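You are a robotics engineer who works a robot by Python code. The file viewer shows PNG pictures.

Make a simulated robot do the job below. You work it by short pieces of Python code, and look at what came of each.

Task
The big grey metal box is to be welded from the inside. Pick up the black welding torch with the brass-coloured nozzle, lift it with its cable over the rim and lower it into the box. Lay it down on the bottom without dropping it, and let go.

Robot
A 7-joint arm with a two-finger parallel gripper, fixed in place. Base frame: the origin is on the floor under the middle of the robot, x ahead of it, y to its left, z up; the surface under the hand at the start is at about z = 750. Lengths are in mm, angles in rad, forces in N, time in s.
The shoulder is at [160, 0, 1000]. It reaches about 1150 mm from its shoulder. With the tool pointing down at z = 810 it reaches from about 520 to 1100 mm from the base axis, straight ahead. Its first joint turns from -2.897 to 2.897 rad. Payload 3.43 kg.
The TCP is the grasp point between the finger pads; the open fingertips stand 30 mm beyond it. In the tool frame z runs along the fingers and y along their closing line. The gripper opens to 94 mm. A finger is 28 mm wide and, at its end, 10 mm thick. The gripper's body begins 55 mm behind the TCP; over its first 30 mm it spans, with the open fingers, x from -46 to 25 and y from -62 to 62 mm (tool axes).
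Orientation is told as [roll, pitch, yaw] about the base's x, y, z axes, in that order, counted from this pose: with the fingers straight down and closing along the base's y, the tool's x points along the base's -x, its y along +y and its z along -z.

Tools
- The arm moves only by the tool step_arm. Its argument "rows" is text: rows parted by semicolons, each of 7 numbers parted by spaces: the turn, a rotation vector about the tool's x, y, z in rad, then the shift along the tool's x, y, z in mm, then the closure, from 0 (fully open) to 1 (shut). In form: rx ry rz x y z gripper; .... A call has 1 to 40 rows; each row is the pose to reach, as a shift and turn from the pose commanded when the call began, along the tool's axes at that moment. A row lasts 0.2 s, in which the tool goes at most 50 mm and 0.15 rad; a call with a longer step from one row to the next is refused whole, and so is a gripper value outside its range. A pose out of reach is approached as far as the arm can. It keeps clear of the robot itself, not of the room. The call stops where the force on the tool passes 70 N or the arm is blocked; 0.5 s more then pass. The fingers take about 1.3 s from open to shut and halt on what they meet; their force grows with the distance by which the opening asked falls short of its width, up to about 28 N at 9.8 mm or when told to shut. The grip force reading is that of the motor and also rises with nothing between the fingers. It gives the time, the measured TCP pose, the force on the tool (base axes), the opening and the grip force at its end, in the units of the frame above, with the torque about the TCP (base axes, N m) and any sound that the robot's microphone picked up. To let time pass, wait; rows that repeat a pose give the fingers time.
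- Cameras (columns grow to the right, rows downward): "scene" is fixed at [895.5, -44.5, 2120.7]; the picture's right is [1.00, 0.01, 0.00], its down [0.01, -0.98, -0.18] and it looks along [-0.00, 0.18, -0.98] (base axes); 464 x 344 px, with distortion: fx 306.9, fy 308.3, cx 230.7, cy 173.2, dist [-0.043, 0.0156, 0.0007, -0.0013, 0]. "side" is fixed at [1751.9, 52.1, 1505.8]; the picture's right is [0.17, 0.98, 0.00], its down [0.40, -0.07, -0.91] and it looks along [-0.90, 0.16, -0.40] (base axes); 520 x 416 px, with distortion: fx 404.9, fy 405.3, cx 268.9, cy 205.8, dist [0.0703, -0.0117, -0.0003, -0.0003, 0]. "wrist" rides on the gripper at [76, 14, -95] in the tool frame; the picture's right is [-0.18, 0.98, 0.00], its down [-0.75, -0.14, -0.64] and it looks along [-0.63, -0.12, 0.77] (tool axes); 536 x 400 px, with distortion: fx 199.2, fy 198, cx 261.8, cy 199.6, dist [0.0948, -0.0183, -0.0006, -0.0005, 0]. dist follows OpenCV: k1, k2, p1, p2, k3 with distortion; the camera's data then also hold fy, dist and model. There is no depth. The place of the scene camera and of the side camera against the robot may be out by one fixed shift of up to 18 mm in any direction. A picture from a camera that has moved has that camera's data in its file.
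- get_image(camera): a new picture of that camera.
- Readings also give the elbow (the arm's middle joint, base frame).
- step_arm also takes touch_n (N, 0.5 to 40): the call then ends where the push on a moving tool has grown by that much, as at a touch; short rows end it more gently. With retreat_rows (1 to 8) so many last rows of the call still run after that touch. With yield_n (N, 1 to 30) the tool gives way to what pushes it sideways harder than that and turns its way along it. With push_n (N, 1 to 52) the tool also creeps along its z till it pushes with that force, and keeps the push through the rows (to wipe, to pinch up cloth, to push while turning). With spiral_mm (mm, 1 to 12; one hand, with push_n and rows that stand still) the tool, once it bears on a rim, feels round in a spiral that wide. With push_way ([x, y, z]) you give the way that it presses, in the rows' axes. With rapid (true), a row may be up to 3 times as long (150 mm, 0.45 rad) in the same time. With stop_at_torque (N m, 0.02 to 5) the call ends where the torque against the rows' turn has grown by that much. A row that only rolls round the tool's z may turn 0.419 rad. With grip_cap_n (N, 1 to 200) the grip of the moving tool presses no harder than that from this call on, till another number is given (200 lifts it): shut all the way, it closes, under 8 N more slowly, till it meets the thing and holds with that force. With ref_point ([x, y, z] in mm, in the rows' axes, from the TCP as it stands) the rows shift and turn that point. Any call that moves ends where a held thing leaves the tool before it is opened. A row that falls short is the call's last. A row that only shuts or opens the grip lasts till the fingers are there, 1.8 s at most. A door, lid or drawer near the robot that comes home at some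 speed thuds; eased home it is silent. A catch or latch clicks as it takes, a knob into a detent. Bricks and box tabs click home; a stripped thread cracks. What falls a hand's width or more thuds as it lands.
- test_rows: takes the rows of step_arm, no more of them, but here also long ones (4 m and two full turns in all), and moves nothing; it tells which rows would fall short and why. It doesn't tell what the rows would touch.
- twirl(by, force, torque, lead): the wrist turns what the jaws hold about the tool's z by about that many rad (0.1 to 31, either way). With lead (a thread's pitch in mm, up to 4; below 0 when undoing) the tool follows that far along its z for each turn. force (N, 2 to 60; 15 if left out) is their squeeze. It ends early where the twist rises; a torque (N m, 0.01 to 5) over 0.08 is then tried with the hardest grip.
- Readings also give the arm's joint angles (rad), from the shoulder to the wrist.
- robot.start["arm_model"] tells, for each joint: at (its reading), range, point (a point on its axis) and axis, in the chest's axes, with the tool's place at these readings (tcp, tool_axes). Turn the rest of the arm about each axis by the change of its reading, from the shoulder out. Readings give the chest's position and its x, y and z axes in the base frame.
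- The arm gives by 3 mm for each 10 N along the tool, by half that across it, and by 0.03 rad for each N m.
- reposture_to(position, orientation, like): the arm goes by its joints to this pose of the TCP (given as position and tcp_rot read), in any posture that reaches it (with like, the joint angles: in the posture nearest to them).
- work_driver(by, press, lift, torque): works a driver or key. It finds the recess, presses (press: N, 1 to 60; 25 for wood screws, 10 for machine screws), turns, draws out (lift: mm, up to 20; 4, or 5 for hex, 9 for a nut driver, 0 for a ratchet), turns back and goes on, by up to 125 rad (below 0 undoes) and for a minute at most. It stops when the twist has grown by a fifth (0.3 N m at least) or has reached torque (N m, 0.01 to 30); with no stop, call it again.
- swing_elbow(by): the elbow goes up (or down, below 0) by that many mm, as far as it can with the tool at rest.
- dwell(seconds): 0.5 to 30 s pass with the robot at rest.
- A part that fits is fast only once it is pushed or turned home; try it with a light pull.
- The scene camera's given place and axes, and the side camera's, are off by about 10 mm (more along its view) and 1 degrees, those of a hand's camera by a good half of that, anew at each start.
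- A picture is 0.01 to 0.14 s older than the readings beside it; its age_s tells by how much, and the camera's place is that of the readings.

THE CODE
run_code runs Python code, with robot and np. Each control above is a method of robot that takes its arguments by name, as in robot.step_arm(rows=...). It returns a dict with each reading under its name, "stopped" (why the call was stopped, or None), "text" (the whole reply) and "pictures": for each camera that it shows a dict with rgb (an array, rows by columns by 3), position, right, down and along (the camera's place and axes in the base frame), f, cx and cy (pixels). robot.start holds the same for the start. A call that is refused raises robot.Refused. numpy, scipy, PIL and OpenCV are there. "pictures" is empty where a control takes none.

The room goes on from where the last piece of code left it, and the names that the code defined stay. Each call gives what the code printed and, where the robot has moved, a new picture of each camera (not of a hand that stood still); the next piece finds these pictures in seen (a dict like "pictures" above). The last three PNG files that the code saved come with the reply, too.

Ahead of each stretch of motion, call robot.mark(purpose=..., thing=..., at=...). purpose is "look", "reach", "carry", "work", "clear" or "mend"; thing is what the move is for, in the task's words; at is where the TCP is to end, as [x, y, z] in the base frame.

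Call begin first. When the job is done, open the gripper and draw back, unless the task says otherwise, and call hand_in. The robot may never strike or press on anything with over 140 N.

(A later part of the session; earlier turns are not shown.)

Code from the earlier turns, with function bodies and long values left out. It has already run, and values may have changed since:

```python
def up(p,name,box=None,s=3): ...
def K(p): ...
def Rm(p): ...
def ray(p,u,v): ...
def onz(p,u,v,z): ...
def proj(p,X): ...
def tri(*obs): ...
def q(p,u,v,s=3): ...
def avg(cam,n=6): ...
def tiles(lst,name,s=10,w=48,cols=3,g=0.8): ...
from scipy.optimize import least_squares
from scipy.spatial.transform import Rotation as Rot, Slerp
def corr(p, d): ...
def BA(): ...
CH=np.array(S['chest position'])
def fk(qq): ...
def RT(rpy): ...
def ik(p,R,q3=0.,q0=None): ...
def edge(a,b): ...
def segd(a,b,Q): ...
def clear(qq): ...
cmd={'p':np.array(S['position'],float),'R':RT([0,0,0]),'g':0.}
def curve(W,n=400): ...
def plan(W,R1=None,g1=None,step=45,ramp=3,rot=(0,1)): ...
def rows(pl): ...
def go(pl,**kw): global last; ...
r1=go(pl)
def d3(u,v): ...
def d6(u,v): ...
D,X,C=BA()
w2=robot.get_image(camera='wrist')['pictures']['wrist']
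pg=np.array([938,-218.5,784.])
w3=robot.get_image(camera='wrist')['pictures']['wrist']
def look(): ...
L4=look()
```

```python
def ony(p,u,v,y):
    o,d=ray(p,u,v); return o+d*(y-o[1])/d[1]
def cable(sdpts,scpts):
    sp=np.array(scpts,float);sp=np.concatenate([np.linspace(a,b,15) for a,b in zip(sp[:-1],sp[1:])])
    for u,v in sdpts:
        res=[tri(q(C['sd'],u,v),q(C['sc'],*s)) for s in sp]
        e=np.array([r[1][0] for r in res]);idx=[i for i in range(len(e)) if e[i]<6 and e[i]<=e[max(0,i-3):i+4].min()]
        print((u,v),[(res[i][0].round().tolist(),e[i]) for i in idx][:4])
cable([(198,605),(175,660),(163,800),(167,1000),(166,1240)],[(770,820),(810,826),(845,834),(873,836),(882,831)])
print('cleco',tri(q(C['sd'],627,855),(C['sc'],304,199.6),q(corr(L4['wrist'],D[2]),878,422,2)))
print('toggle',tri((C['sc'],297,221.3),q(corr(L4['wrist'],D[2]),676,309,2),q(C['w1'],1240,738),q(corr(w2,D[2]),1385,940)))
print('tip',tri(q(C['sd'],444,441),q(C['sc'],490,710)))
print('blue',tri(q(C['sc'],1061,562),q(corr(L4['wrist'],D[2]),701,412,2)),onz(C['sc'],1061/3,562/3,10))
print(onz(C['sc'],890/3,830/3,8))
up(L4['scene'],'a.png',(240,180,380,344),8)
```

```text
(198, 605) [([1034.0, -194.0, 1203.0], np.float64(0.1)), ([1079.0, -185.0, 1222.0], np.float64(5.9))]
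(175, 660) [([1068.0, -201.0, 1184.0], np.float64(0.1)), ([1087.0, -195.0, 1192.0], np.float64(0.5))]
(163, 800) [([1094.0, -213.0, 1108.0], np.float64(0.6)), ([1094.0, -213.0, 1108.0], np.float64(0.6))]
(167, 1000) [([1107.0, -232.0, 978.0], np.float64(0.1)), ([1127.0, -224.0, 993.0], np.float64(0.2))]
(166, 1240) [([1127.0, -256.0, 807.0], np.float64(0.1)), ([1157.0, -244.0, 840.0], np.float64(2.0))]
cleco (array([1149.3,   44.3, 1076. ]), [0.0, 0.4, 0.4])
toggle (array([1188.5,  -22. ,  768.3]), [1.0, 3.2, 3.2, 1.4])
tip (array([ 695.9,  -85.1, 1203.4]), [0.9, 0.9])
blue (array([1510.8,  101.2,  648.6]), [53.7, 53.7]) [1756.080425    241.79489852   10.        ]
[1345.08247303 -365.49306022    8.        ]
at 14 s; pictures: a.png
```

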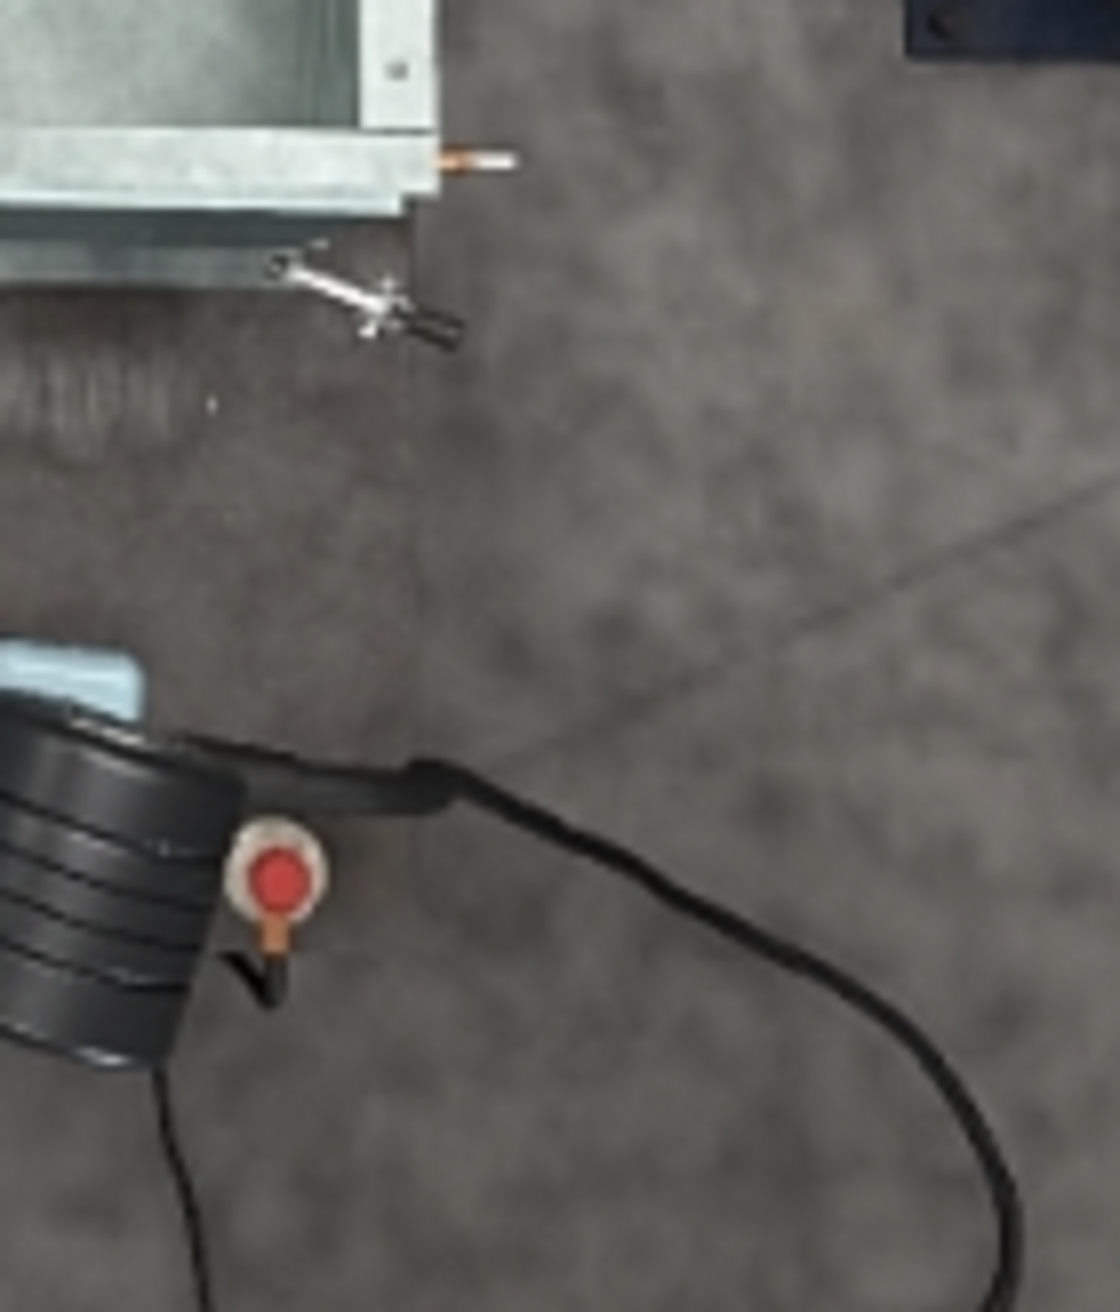

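```python
TIP=np.array([252.,72.4,18]);TAIL=np.array([-95.,0,18])
pl=plan([[915,-90,1300],[860,90,1385],[765,255,1410],[785,250,1330],[805,238,1230]],RT([0,0,-0.55]),step=32,ramp=4,rot=(0.05,0.75))
print(len(pl))
for p,R,g in pl[::2]+pl[-1:]:
    print(p.round(),round(np.linalg.norm(p+[0,0,205]-CH)),(p+R@TIP).round(),(p+R@TAIL).round())
print(robot.test_rows(rows=rows(pl))['text'])
```

```text
25
[ 939. -180. 1224.] 907 [ 695.  -83. 1206.] [1033. -190. 1206.]
[ 932. -157. 1243.] 907 [ 689.  -60. 1225.] [1027. -166. 1225.]
[ 920. -113. 1275.] 906 [ 679.  -10. 1257.] [1014. -124. 1257.]
[ 905.  -62. 1307.] 906 [ 670.   54. 1289.] [ 999.  -79. 1289.]
[ 888.   -9. 1334.] 907 [ 663.  126. 1316.] [ 980.  -34. 1316.]
[ 869.   45. 1358.] 907 [ 657.  200. 1340.] [ 958.   12. 1340.]
[ 847.   99. 1377.] 906 [ 649.  272. 1359.] [ 933.   59. 1359.]
[ 821.  154. 1390.] 904 [ 636.  340. 1372.] [ 904.  108. 1372.]
[ 794.  209. 1392.] 896 [ 616.  402. 1374.] [ 875.  160. 1374.]
[ 782.  245. 1351.] 871 [ 605.  439. 1333.] [ 863.  196. 1333.]
[ 793.  245. 1290.] 841 [ 616.  438. 1272.] [ 874.  195. 1272.]
[ 801.  240. 1248.] 822 [ 624.  434. 1230.] [ 882.  190. 1230.]
[ 805.  238. 1230.] 814 [ 628.  431. 1212.] [ 886.  188. 1212.]
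[ 805.  238. 1230.] 814 [ 628.  431. 1212.] [ 886.  188. 1212.]
every row is in reach
at 14 s; pictures: scene, wrist, side
```

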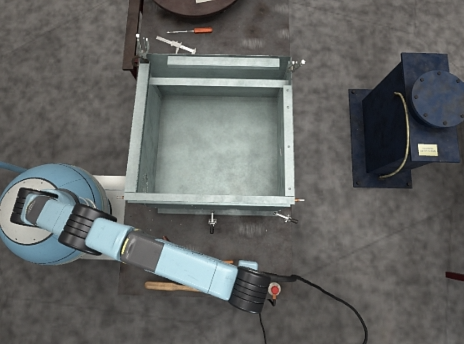

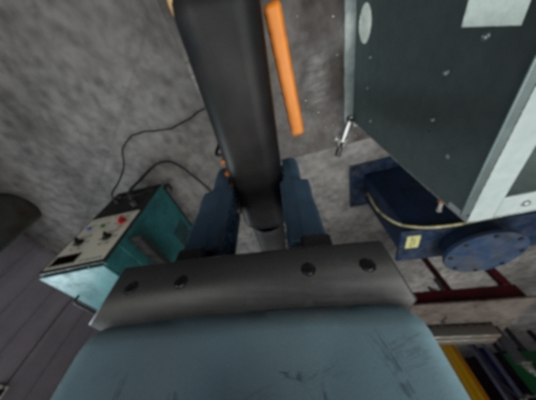

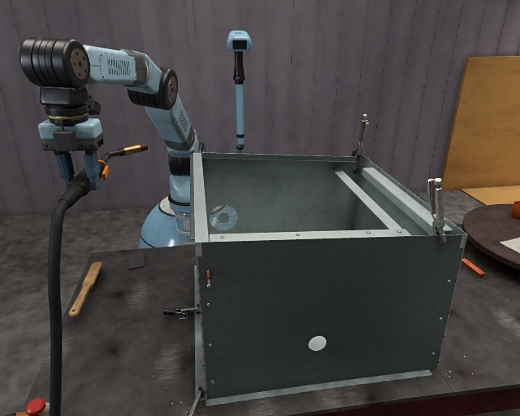

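```python
robot.mark(purpose='carry',thing='black welding torch with its cable',at=[805,238,1230])
r5=go(pl);L5=look()
```

```text
t: 19.2
position: [805.5, 237.3, 1234.6]
tcp_rot: [0.006, -0.02, -0.557]
wrist_force: [1.2, -3.0, -5.8]
ft_torque: [-0.22, -0.18, -0.36]
grip_width: 35.8
grasp_force: 28.2
joint angles: [-0.515, 0.424, -0.243, 1.246, 0.087, 1.466, 0.841]
elbow: [375.2, 108.1, 1437.4]
joints allow a turn about the tool's z of: [2.793, -4.538]
chest position: [161.5, -0.8, 998.4]
chest axes: [[1.0, 0.0, -0.0009], [0.0, 1.0, 0.0], [0.0009, 0.0, 1.0]]
clear {'upper': (307, 'right'), 'elbow': (338, 'near'), 'fore': (326, 'near'), 'wrist': (327, 'right'), 'hand': (208, 'right')}
at 19 s; pictures: scene, wrist, side, a.png, b.png, c.png
```

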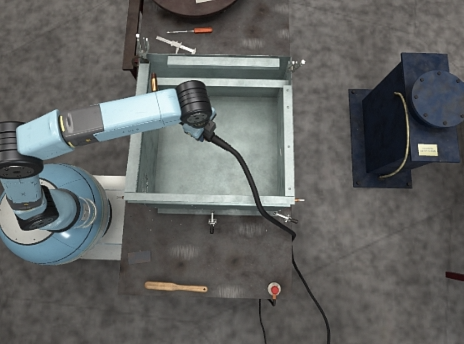

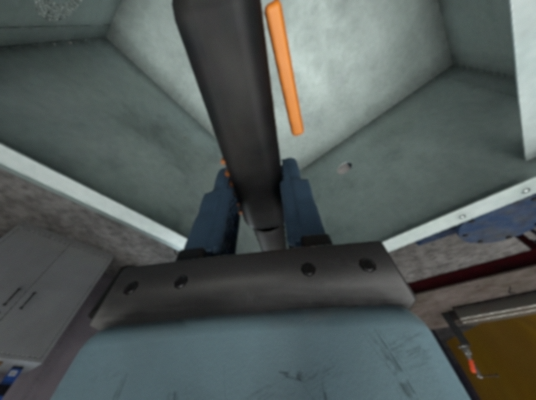

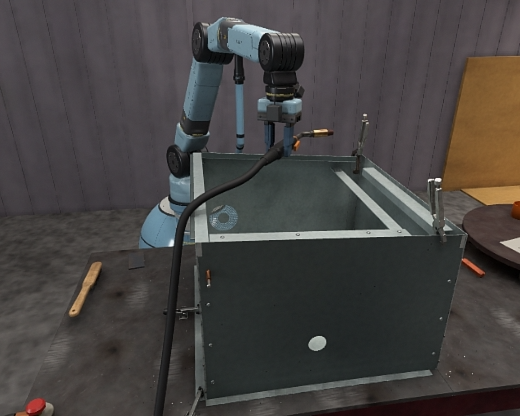

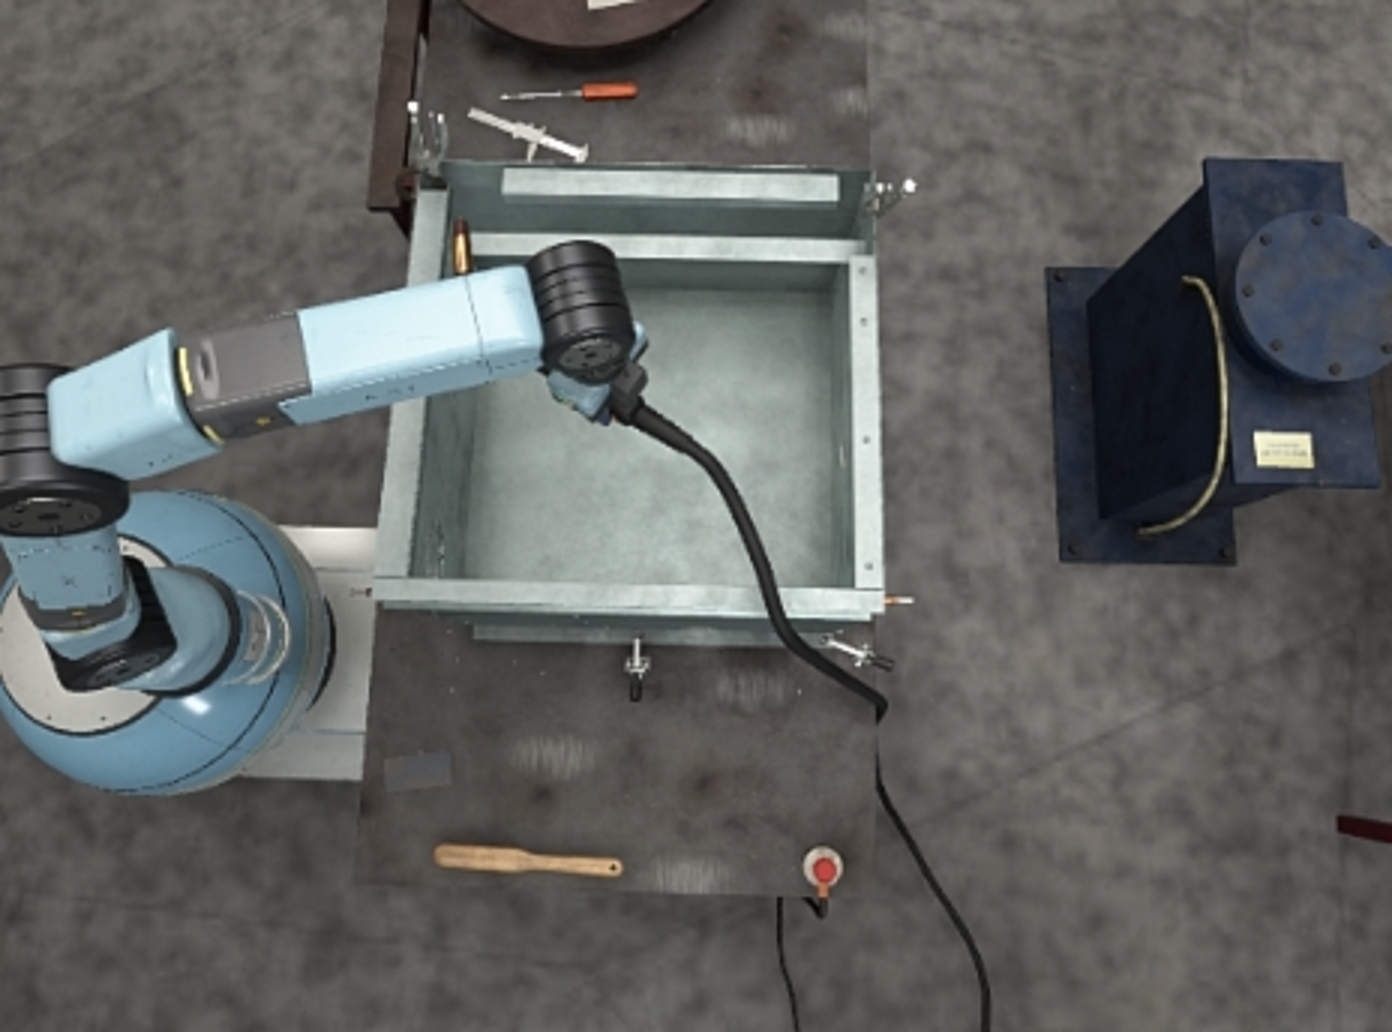

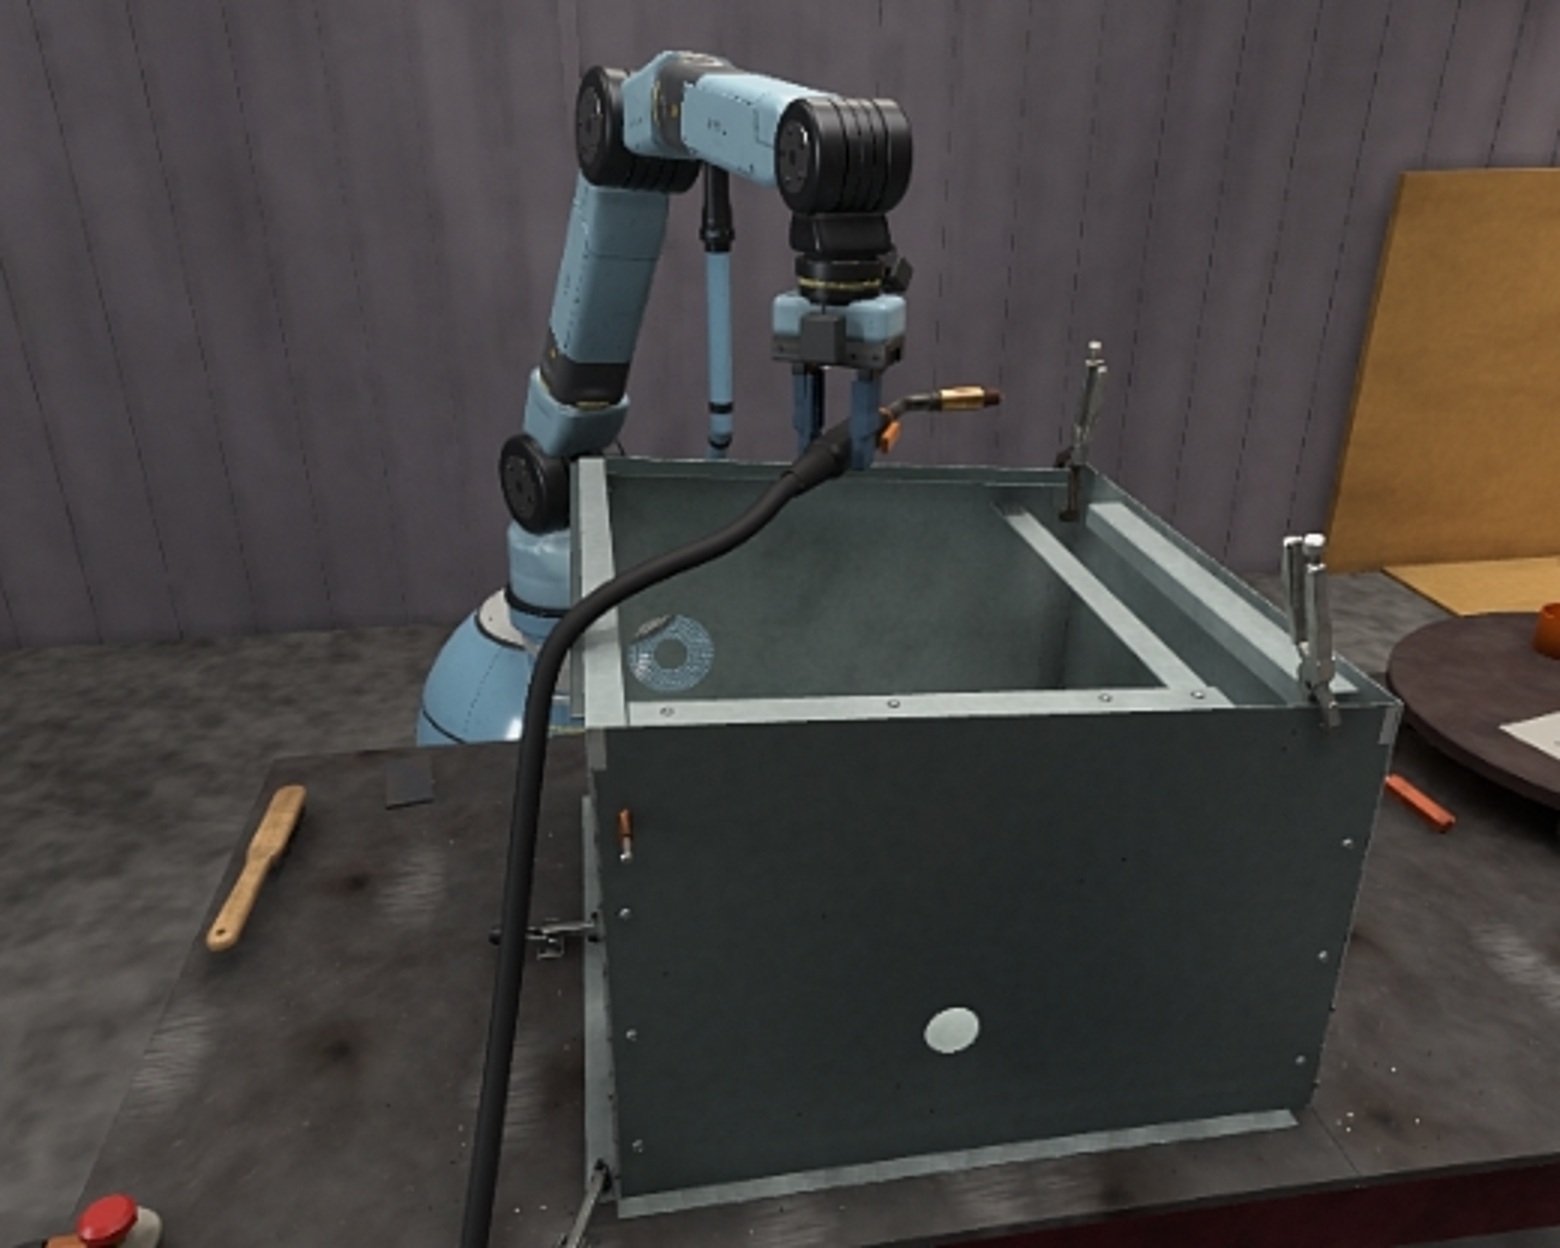

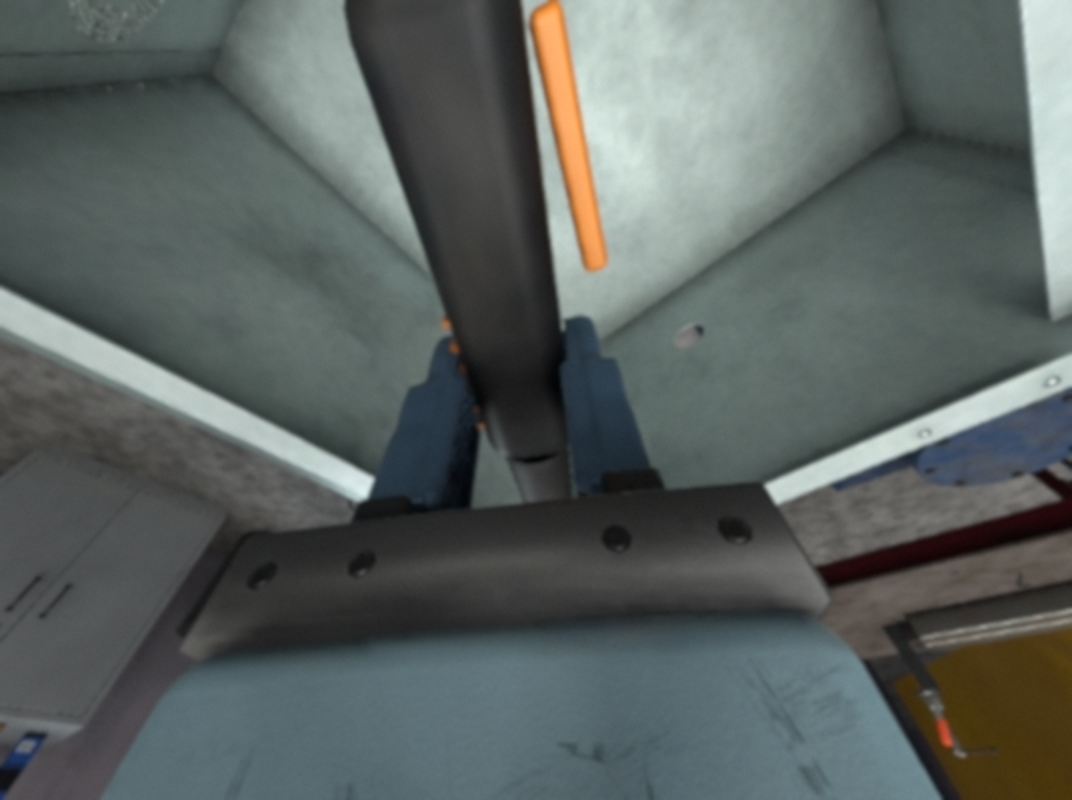

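```python
tp=tri(q(C['sd'],1000,398),q(C['sc'],461,217));print('tip',tp,RT(r5['tcp_rot']).T@(tp[0]-r5['position']))
print('tail',tri(q(C['sd'],795,480),q(C['sc'],692,447)))
print('rimx',onz(C['sc'],775/3,600/3,1150))
W5=corr(L5['wrist'],D[2]);print('floor corners',onz(W5,107,37,752),onz(W5,453,65,752))
print('floor FL',tri((W5,453,65),q(C['sc'],832,292)))
for q3 in(-0.1,-0.2,-0.3):
  for x,y in((820,250),(840,260),(860,270),(840,290),(860,300)):
    qq,c=ik(np.array([x,y,786]),RT([0,0,-0.75]),q3=q3,q0=r5['joint angles']);print(q3,x,y,qq.round(2),clear(qq))
```

```text
tip (array([ 632.5,  436.9, 1207.7]), [1.8, 1.8]) [252.85460463  77.84187057  22.31506451]
tail (array([ 891.3,  185.3, 1217. ]), [2.6, 2.6])
rimx [ 984.16307842   33.07183924 1150.        ]
floor corners [549.7969989   32.27247969 752.        ] [1106.88980689  567.9588711   752.        ]
floor FL (array([1107.3,  567.3,  751. ]), [1.0, 1.0])
-0.1 820 250 [-0.43  0.83 -0.1   1.64  0.12  0.68  1.02] {'upper': (179, 'near'), 'elbow': (174, 'near'), 'fore': (94, 'near'), 'wrist': (189, 'bar'), 'hand': (237, 'bar')}
-0.1 840 260 [-0.43  0.86 -0.1   1.57  0.11  0.72  1.03] {'upper': (168, 'near'), 'elbow': (161, 'near'), 'fore': (100, 'near'), 'wrist': (181, 'bar'), 'hand': (228, 'bar')}
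-0.1 860 270 [-0.43  0.89 -0.1   1.49  0.11  0.77  1.04] {'upper': (155, 'near'), 'elbow': (146, 'near'), 'fore': (103, 'near'), 'wrist': (173, 'bar'), 'hand': (220, 'bar')}
-0.1 840 290 [-0.47  0.87 -0.1   1.53  0.11  0.75  1.07] {'upper': (165, 'near'), 'elbow': (155, 'near'), 'fore': (96, 'near'), 'wrist': (159, 'bar'), 'hand': (203, 'bar')}
-0.1 860 300 [-0.47  0.91 -0.1   1.45  0.11  0.79  1.08] {'upper': (152, 'near'), 'elbow': (140, 'near'), 'fore': (100, 'near'), 'wrist': (152, 'bar'), 'hand': (195, 'bar')}
-0.2 820 250 [-0.5   0.83 -0.2   1.64  0.23  0.69  0.94] {'upper': (184, 'near'), 'elbow': (174, 'near'), 'fore': (90, 'near'), 'wrist': (188, 'bar'), 'hand': (237, 'bar')}
-0.2 840 260 [-0.5   0.86 -0.2   1.57  0.23  0.73  0.95] {'upper': (172, 'near'), 'elbow': (159, 'near'), 'fore': (95, 'near'), 'wrist': (180, 'bar'), 'hand': (228, 'bar')}
-0.2 860 270 [-0.5   0.9  -0.2   1.49  0.22  0.78  0.96] {'upper': (159, 'near'), 'elbow': (143, 'near'), 'fore': (98, 'near'), 'wrist': (172, 'bar'), 'hand': (220, 'bar')}
-0.2 840 290 [-0.53  0.88 -0.2   1.53  0.23  0.76  0.99] {'upper': (170, 'near'), 'elbow': (154, 'near'), 'fore': (91, 'near'), 'wrist': (158, 'bar'), 'hand': (203, 'bar')}
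-0.2 860 300 [-0.53  0.92 -0.2   1.45  0.22  0.8   1.  ] {'upper': (156, 'near'), 'elbow': (138, 'near'), 'fore': (94, 'near'), 'wrist': (152, 'bar'), 'hand': (195, 'bar')}
-0.3 820 250 [-0.57  0.85 -0.3   1.64  0.35  0.71  0.85] {'upper': (187, 'near'), 'elbow': (169, 'near'), 'fore': (85, 'near'), 'wrist': (187, 'bar'), 'hand': (237, 'bar')}
-0.3 840 260 [-0.56  0.88 -0.3   1.57  0.34  0.75  0.87] {'upper': (175, 'near'), 'elbow': (154, 'near'), 'fore': (89, 'near'), 'wrist': (179, 'bar'), 'hand': (228, 'bar')}
-0.3 860 270 [-0.56  0.91 -0.3   1.49  0.33  0.79  0.88] {'upper': (162, 'near'), 'elbow': (138, 'near'), 'fore': (93, 'near'), 'wrist': (172, 'bar'), 'hand': (220, 'bar')}
-0.3 840 290 [-0.6   0.89 -0.3   1.53  0.34  0.77  0.91] {'upper': (173, 'near'), 'elbow': (150, 'near'), 'fore': (85, 'near'), 'wrist': (158, 'bar'), 'hand': (203, 'bar')}
-0.3 860 300 [-0.59  0.93 -0.3   1.45  0.33  0.81  0.93] {'upper': (159, 'near'), 'elbow': (133, 'near'), 'fore': (88, 'near'), 'wrist': (151, 'bar'), 'hand': (195, 'bar')}
at 19 s; pictures: none, as the robot has not moved
```

```python
pl=plan([[806,228,1150],[808,228,1060],[812,230,1010],[824,244,950]],RT([0,0,-0.62]),step=24,ramp=3,rot=(0.68,1))
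for p,R,g in pl: print(p.round(),(p+R@np.array([254,80,22])).round())
robot.mark(purpose='carry',thing='black welding torch with its cable',at=[850,260,787])
r6=go(pl);L6=look()
```

```text
[ 805.  237. 1224.] [ 630.  438. 1202.]
[ 805.  236. 1212.] [ 631.  437. 1190.]
[ 805.  234. 1195.] [ 631.  435. 1173.]
[ 806.  232. 1171.] [ 631.  433. 1149.]
[ 806.  230. 1148.] [ 632.  431. 1126.]
[ 807.  229. 1124.] [ 632.  430. 1102.]
[ 807.  228. 1101.] [ 633.  429. 1079.]
[ 808.  228. 1077.] [ 633.  429. 1055.]
[ 809.  229. 1054.] [ 635.  430. 1032.]
[ 811.  230. 1030.] [ 637.  431. 1008.]
[ 814.  233. 1007.] [643. 437. 985.]
[818. 237. 984.] [652. 446. 962.]
[821. 240. 967.] [659. 452. 945.]
[823. 243. 956.] [662. 455. 934.]
[824. 244. 950.] [664. 457. 928.]
t: 22.9
position: [828.1, 241.5, 961.1]
tcp_rot: [0.016, -0.048, -0.633]
wrist_force: [3.5, -7.7, 5.1]
ft_torque: [-0.4, -0.87, -0.5]
grip_width: 35.9
grasp_force: 27.8
joint angles: [-0.534, 0.611, -0.258, 1.588, 0.148, 0.92, 0.869]
elbow: [438.8, 152.0, 1382.7]
joints allow a turn about the tool's z of: [2.793, -4.712]
chest position: [159.4, 1.0, 998.2]
chest axes: [[1.0, 0.0, -0.0005], [0.0, 1.0, 0.0003], [0.0005, -0.0003, 1.0]]
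clear {'upper': (259, 'near'), 'elbow': (269, 'near'), 'fore': (161, 'near'), 'wrist': (137, 'right'), 'hand': (192, 'right')}
at 23 s; pictures: scene, wrist, side, a.png, b.png, c.png
```

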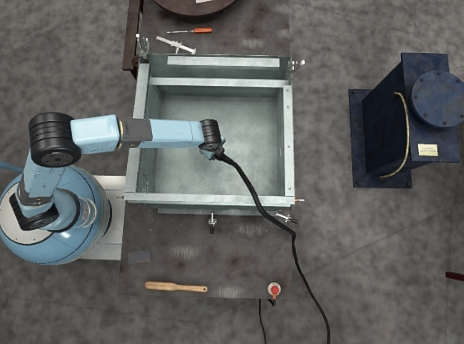

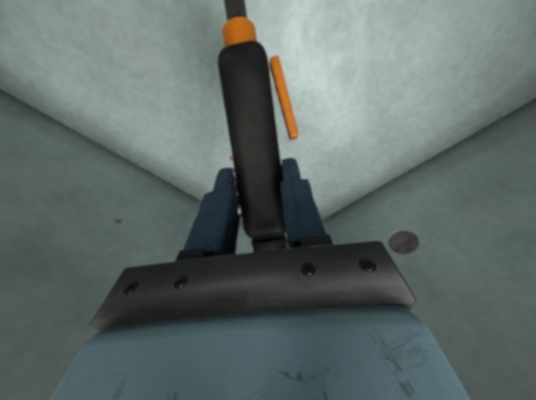

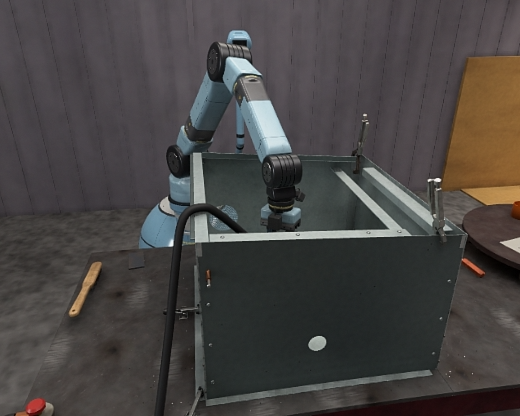

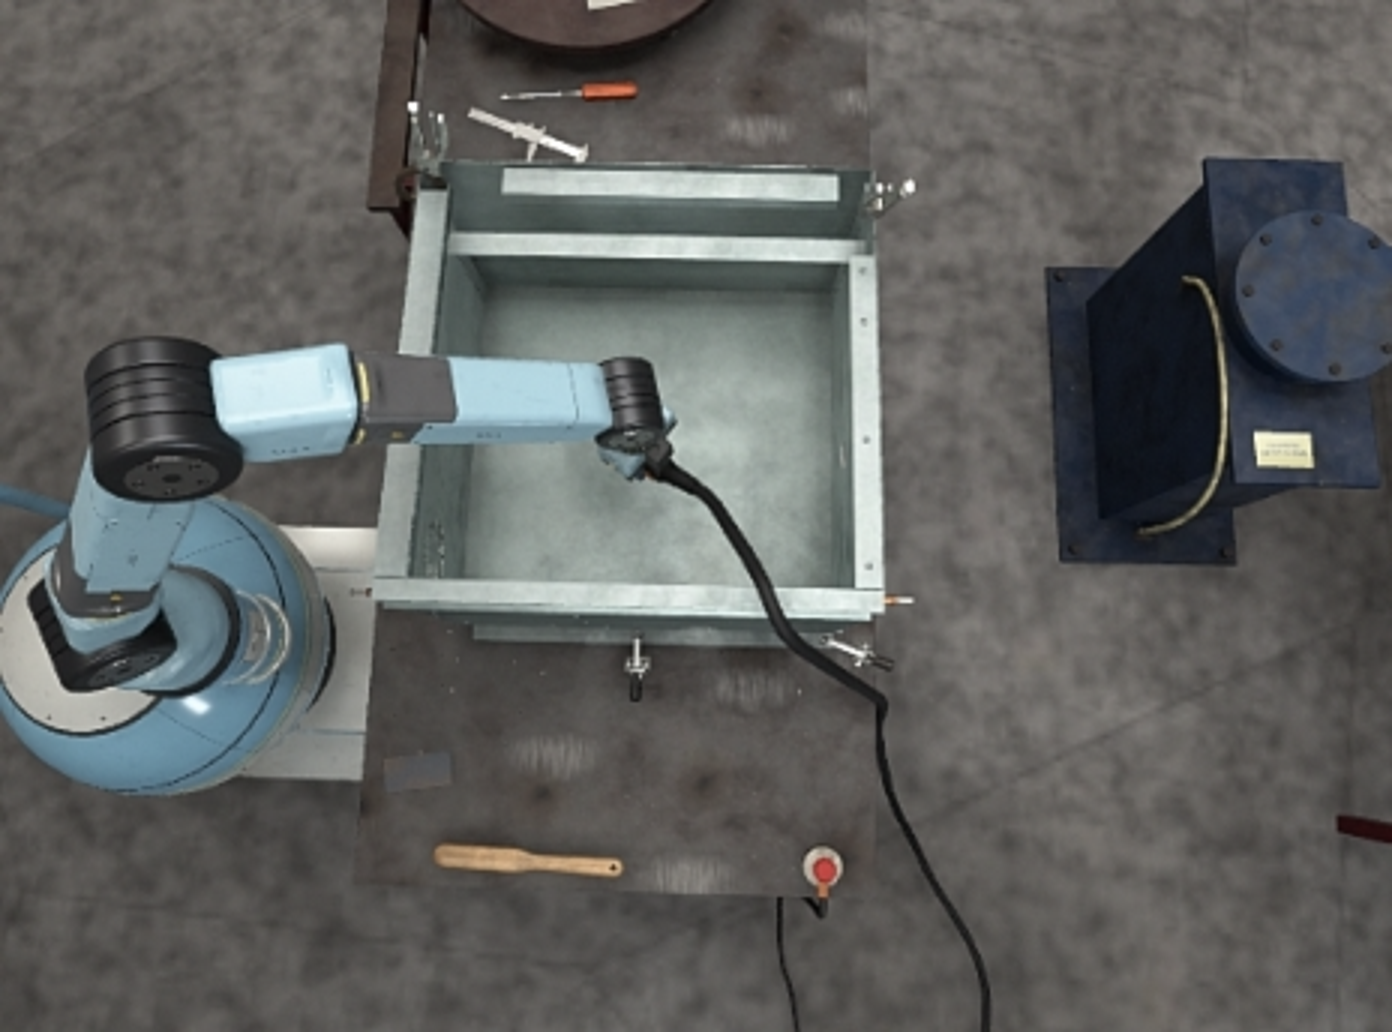

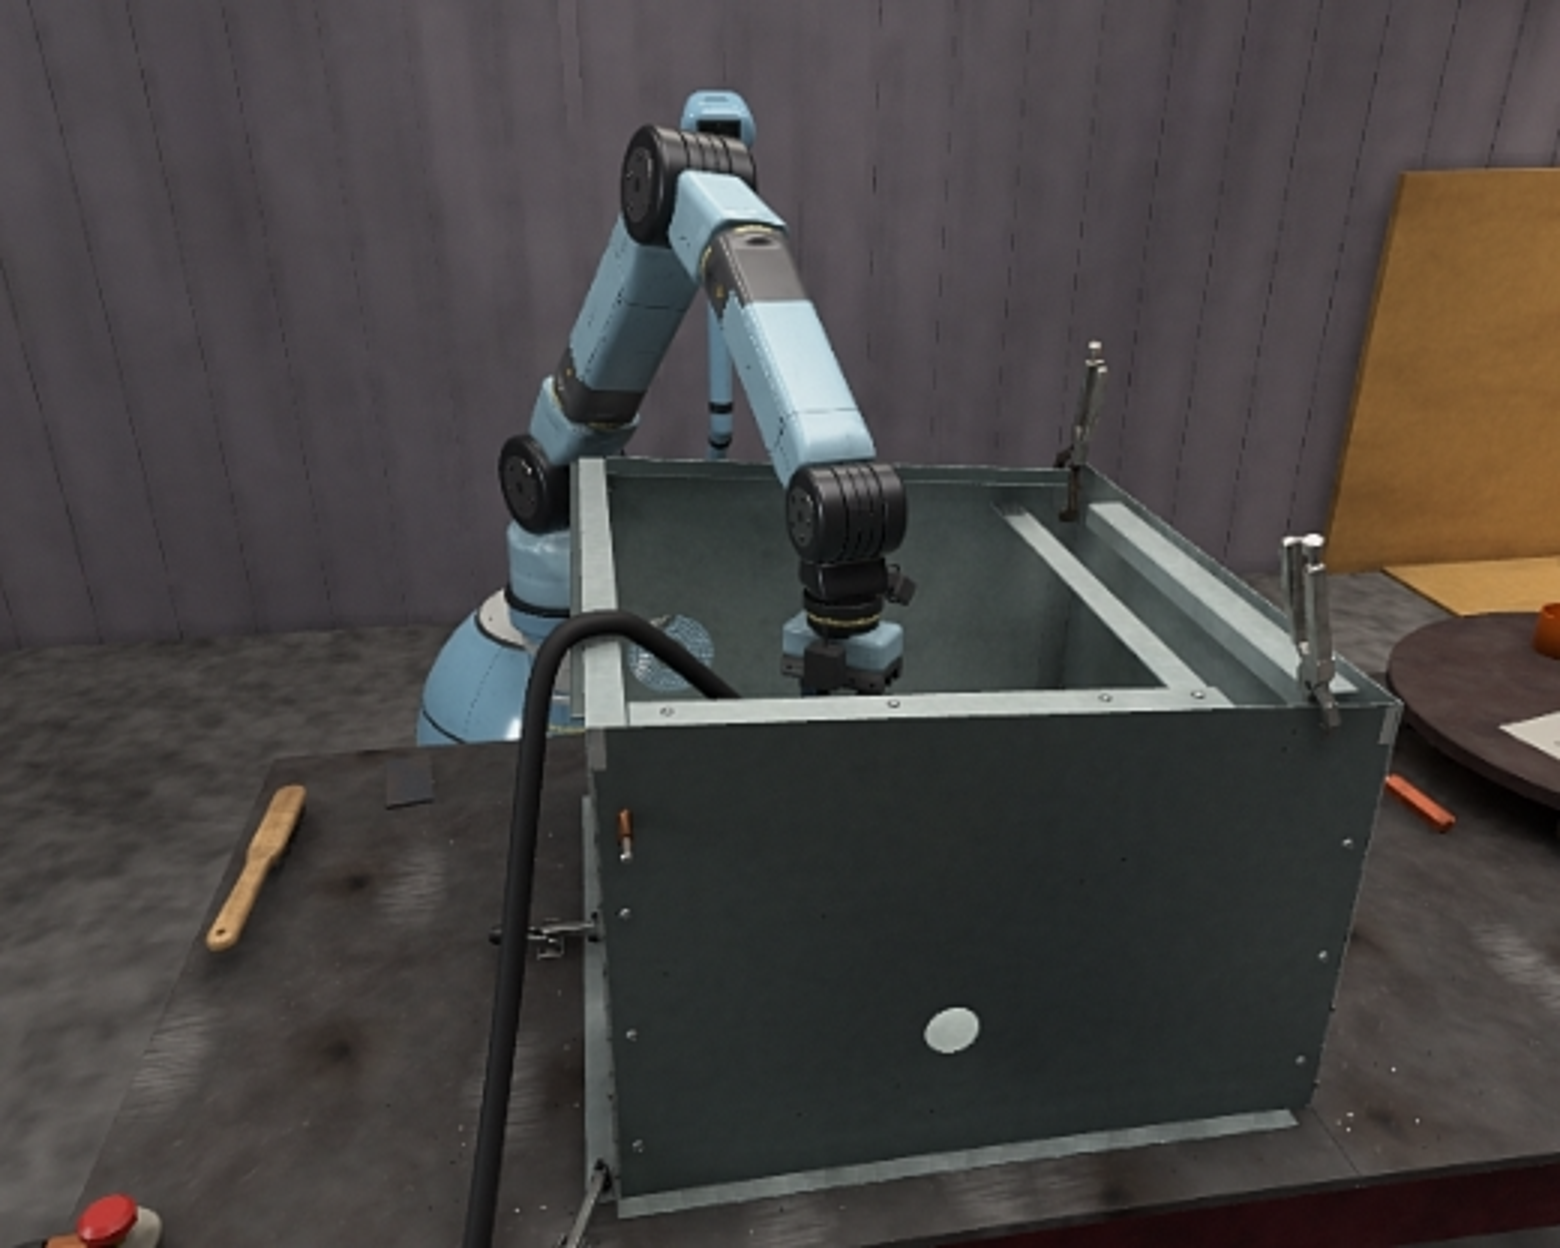

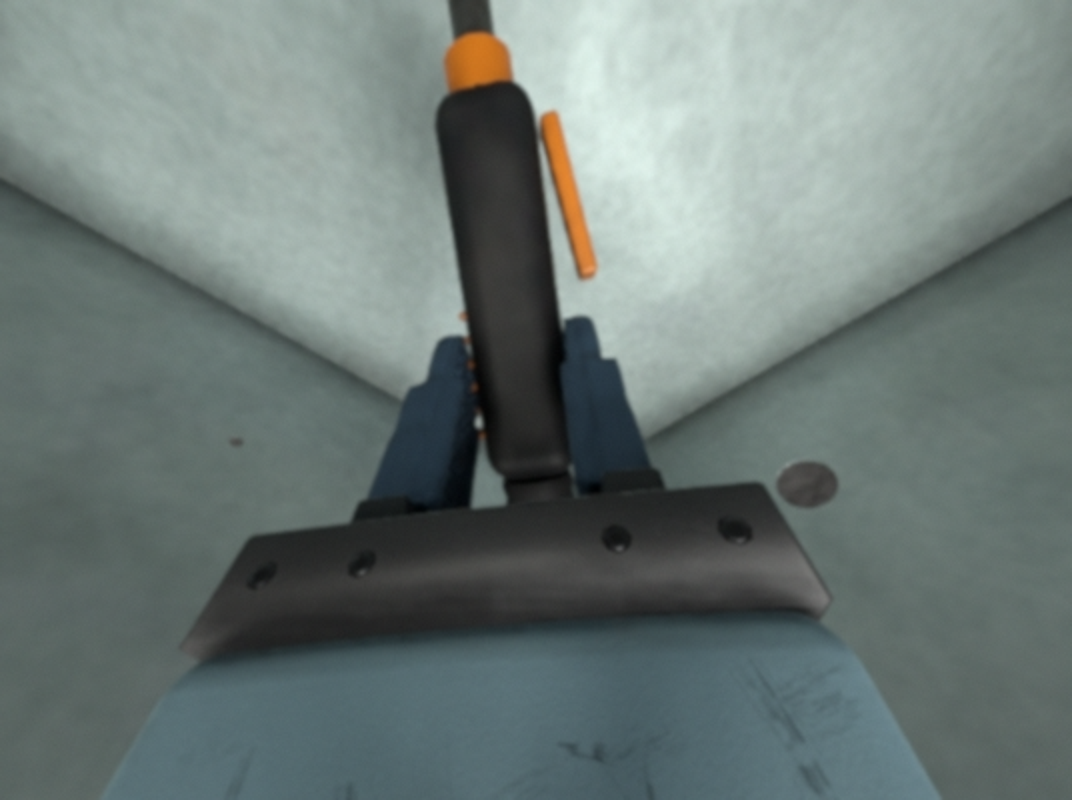

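```python
def toolcam(p,r):
    c=corr(p,D[2]);R=RT(r['tcp_rot']);o=dict(c);o['position']=R.T@(c['position']-r['position'])
    for k in('right','down','along'):o[k]=R.T@c[k]
    return o
TC=toolcam(L6['wrist'],r6)
def d2(u,v): return ((u+.5)/2-.5,(v+.5)/2-.5)
A0=np.array([onz(TC,*d2(597,266),13),onz(TC,*d2(545,6),13),onz(TC,*d2(446,324),9),onz(TC,*d2(481,427),9),[109.5,0,15]])
uv=np.array([d2(587,270),d2(548,116),d2(463,317),d2(483,435),d2(478,68)])
def mv(x,A): return A@Rot.from_rotvec([0,-x[0],0]).as_matrix().T+[x[1],0,x[2]]
s=least_squares(lambda x:(proj(TC,mv(x,A0))-uv).ravel(),[0.4,0,0]);print(s.x,s.fun.round(1))
R6=RT(r6['tcp_rot'])
for n,a in dict(tip=[253,76,18],bend=[191,0,18],centre=[0,0,18],tail=[-97,0,18],trig=A0[0]).items():
    t=mv(s.x,np.array(a));print(n,t.round(1),(r6['position']+R6@t).round())
```

```text
[0.54071928 0.06987152 5.91907079] [ 1.1  1.5 -0.1 -2.7  0.2 -0.2  0.  -0.8 -1.6  2.3]
tip [207.7  76.  151.6] [713. 423. 801.]
bend [154.6   0.  119.7] [709. 331. 834.]
centre [-9.2  0.  21.4] [837. 236. 940.]
tail [-92.4   0.  -28.6] [901. 187. 994.]
trig [29.5 29.1 38.8] [823. 282. 921.]
at 23 s; pictures: none, as the robot has not moved
```

```python
cmd['p']=np.array([827,243,959.])
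pl=plan([[824,290,932],[832,302,885],[843,300,803]],RT([0,0,-0.70]),step=12,ramp=2,rot=(0,0.5))
for p,R,g in pl[::3]+pl[-1:]:
    qq,c=ik(p,R,q3=-0.28,q0=r6['joint angles']);print(p.round(),clear(qq))
robot.mark(purpose='carry',thing='black welding torch with its cable',at=[843,300,803])
r7=go(pl);L7=look()
```

```text
[827. 246. 957.] {'upper': (253, 'near'), 'elbow': (261, 'near'), 'fore': (161, 'near'), 'wrist': (137, 'right'), 'hand': (194, 'right')}
[827. 270. 937.] {'upper': (245, 'near'), 'elbow': (248, 'near'), 'fore': (149, 'near'), 'wrist': (134, 'bar'), 'hand': (188, 'bar')}
[829. 288. 907.] {'upper': (232, 'near'), 'elbow': (229, 'near'), 'fore': (134, 'near'), 'wrist': (112, 'bar'), 'hand': (170, 'bar')}
[833. 297. 873.] {'upper': (216, 'near'), 'elbow': (207, 'near'), 'fore': (119, 'near'), 'wrist': (106, 'bar'), 'hand': (164, 'bar')}
[838. 300. 838.] {'upper': (198, 'near'), 'elbow': (183, 'near'), 'fore': (105, 'near'), 'wrist': (117, 'bar'), 'hand': (170, 'bar')}
[842. 300. 807.] {'upper': (181, 'near'), 'elbow': (161, 'near'), 'fore': (94, 'near'), 'wrist': (136, 'bar'), 'hand': (183, 'bar')}
[843. 300. 803.] {'upper': (179, 'near'), 'elbow': (158, 'near'), 'fore': (92, 'near'), 'wrist': (139, 'bar'), 'hand': (185, 'bar')}
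t: 27.1
position: [844.6, 301.0, 808.9]
tcp_rot: [0.031, -0.003, -0.72]
wrist_force: [5.4, -5.1, 10.0]
ft_torque: [0.69, 0.05, -0.69]
grip_width: 37.0
grasp_force: 28.2
joint angles: [-0.543, 0.853, -0.204, 1.52, 0.239, 0.764, 0.958]
elbow: [510.6, 200.6, 1296.5]
joints allow a turn about the tool's z of: [2.618, -4.712]
chest position: [159.4, 1.0, 998.2]
chest axes: [[1.0, -0.0001, -0.0005], [0.0001, 1.0, 0.0002], [0.0005, -0.0002, 1.0]]
clear {'upper': (181, 'near'), 'elbow': (168, 'near'), 'fore': (99, 'near'), 'wrist': (137, 'bar'), 'hand': (186, 'bar')}
at 27 s; pictures: scene, wrist, side, a.png, b.png, c.png
```

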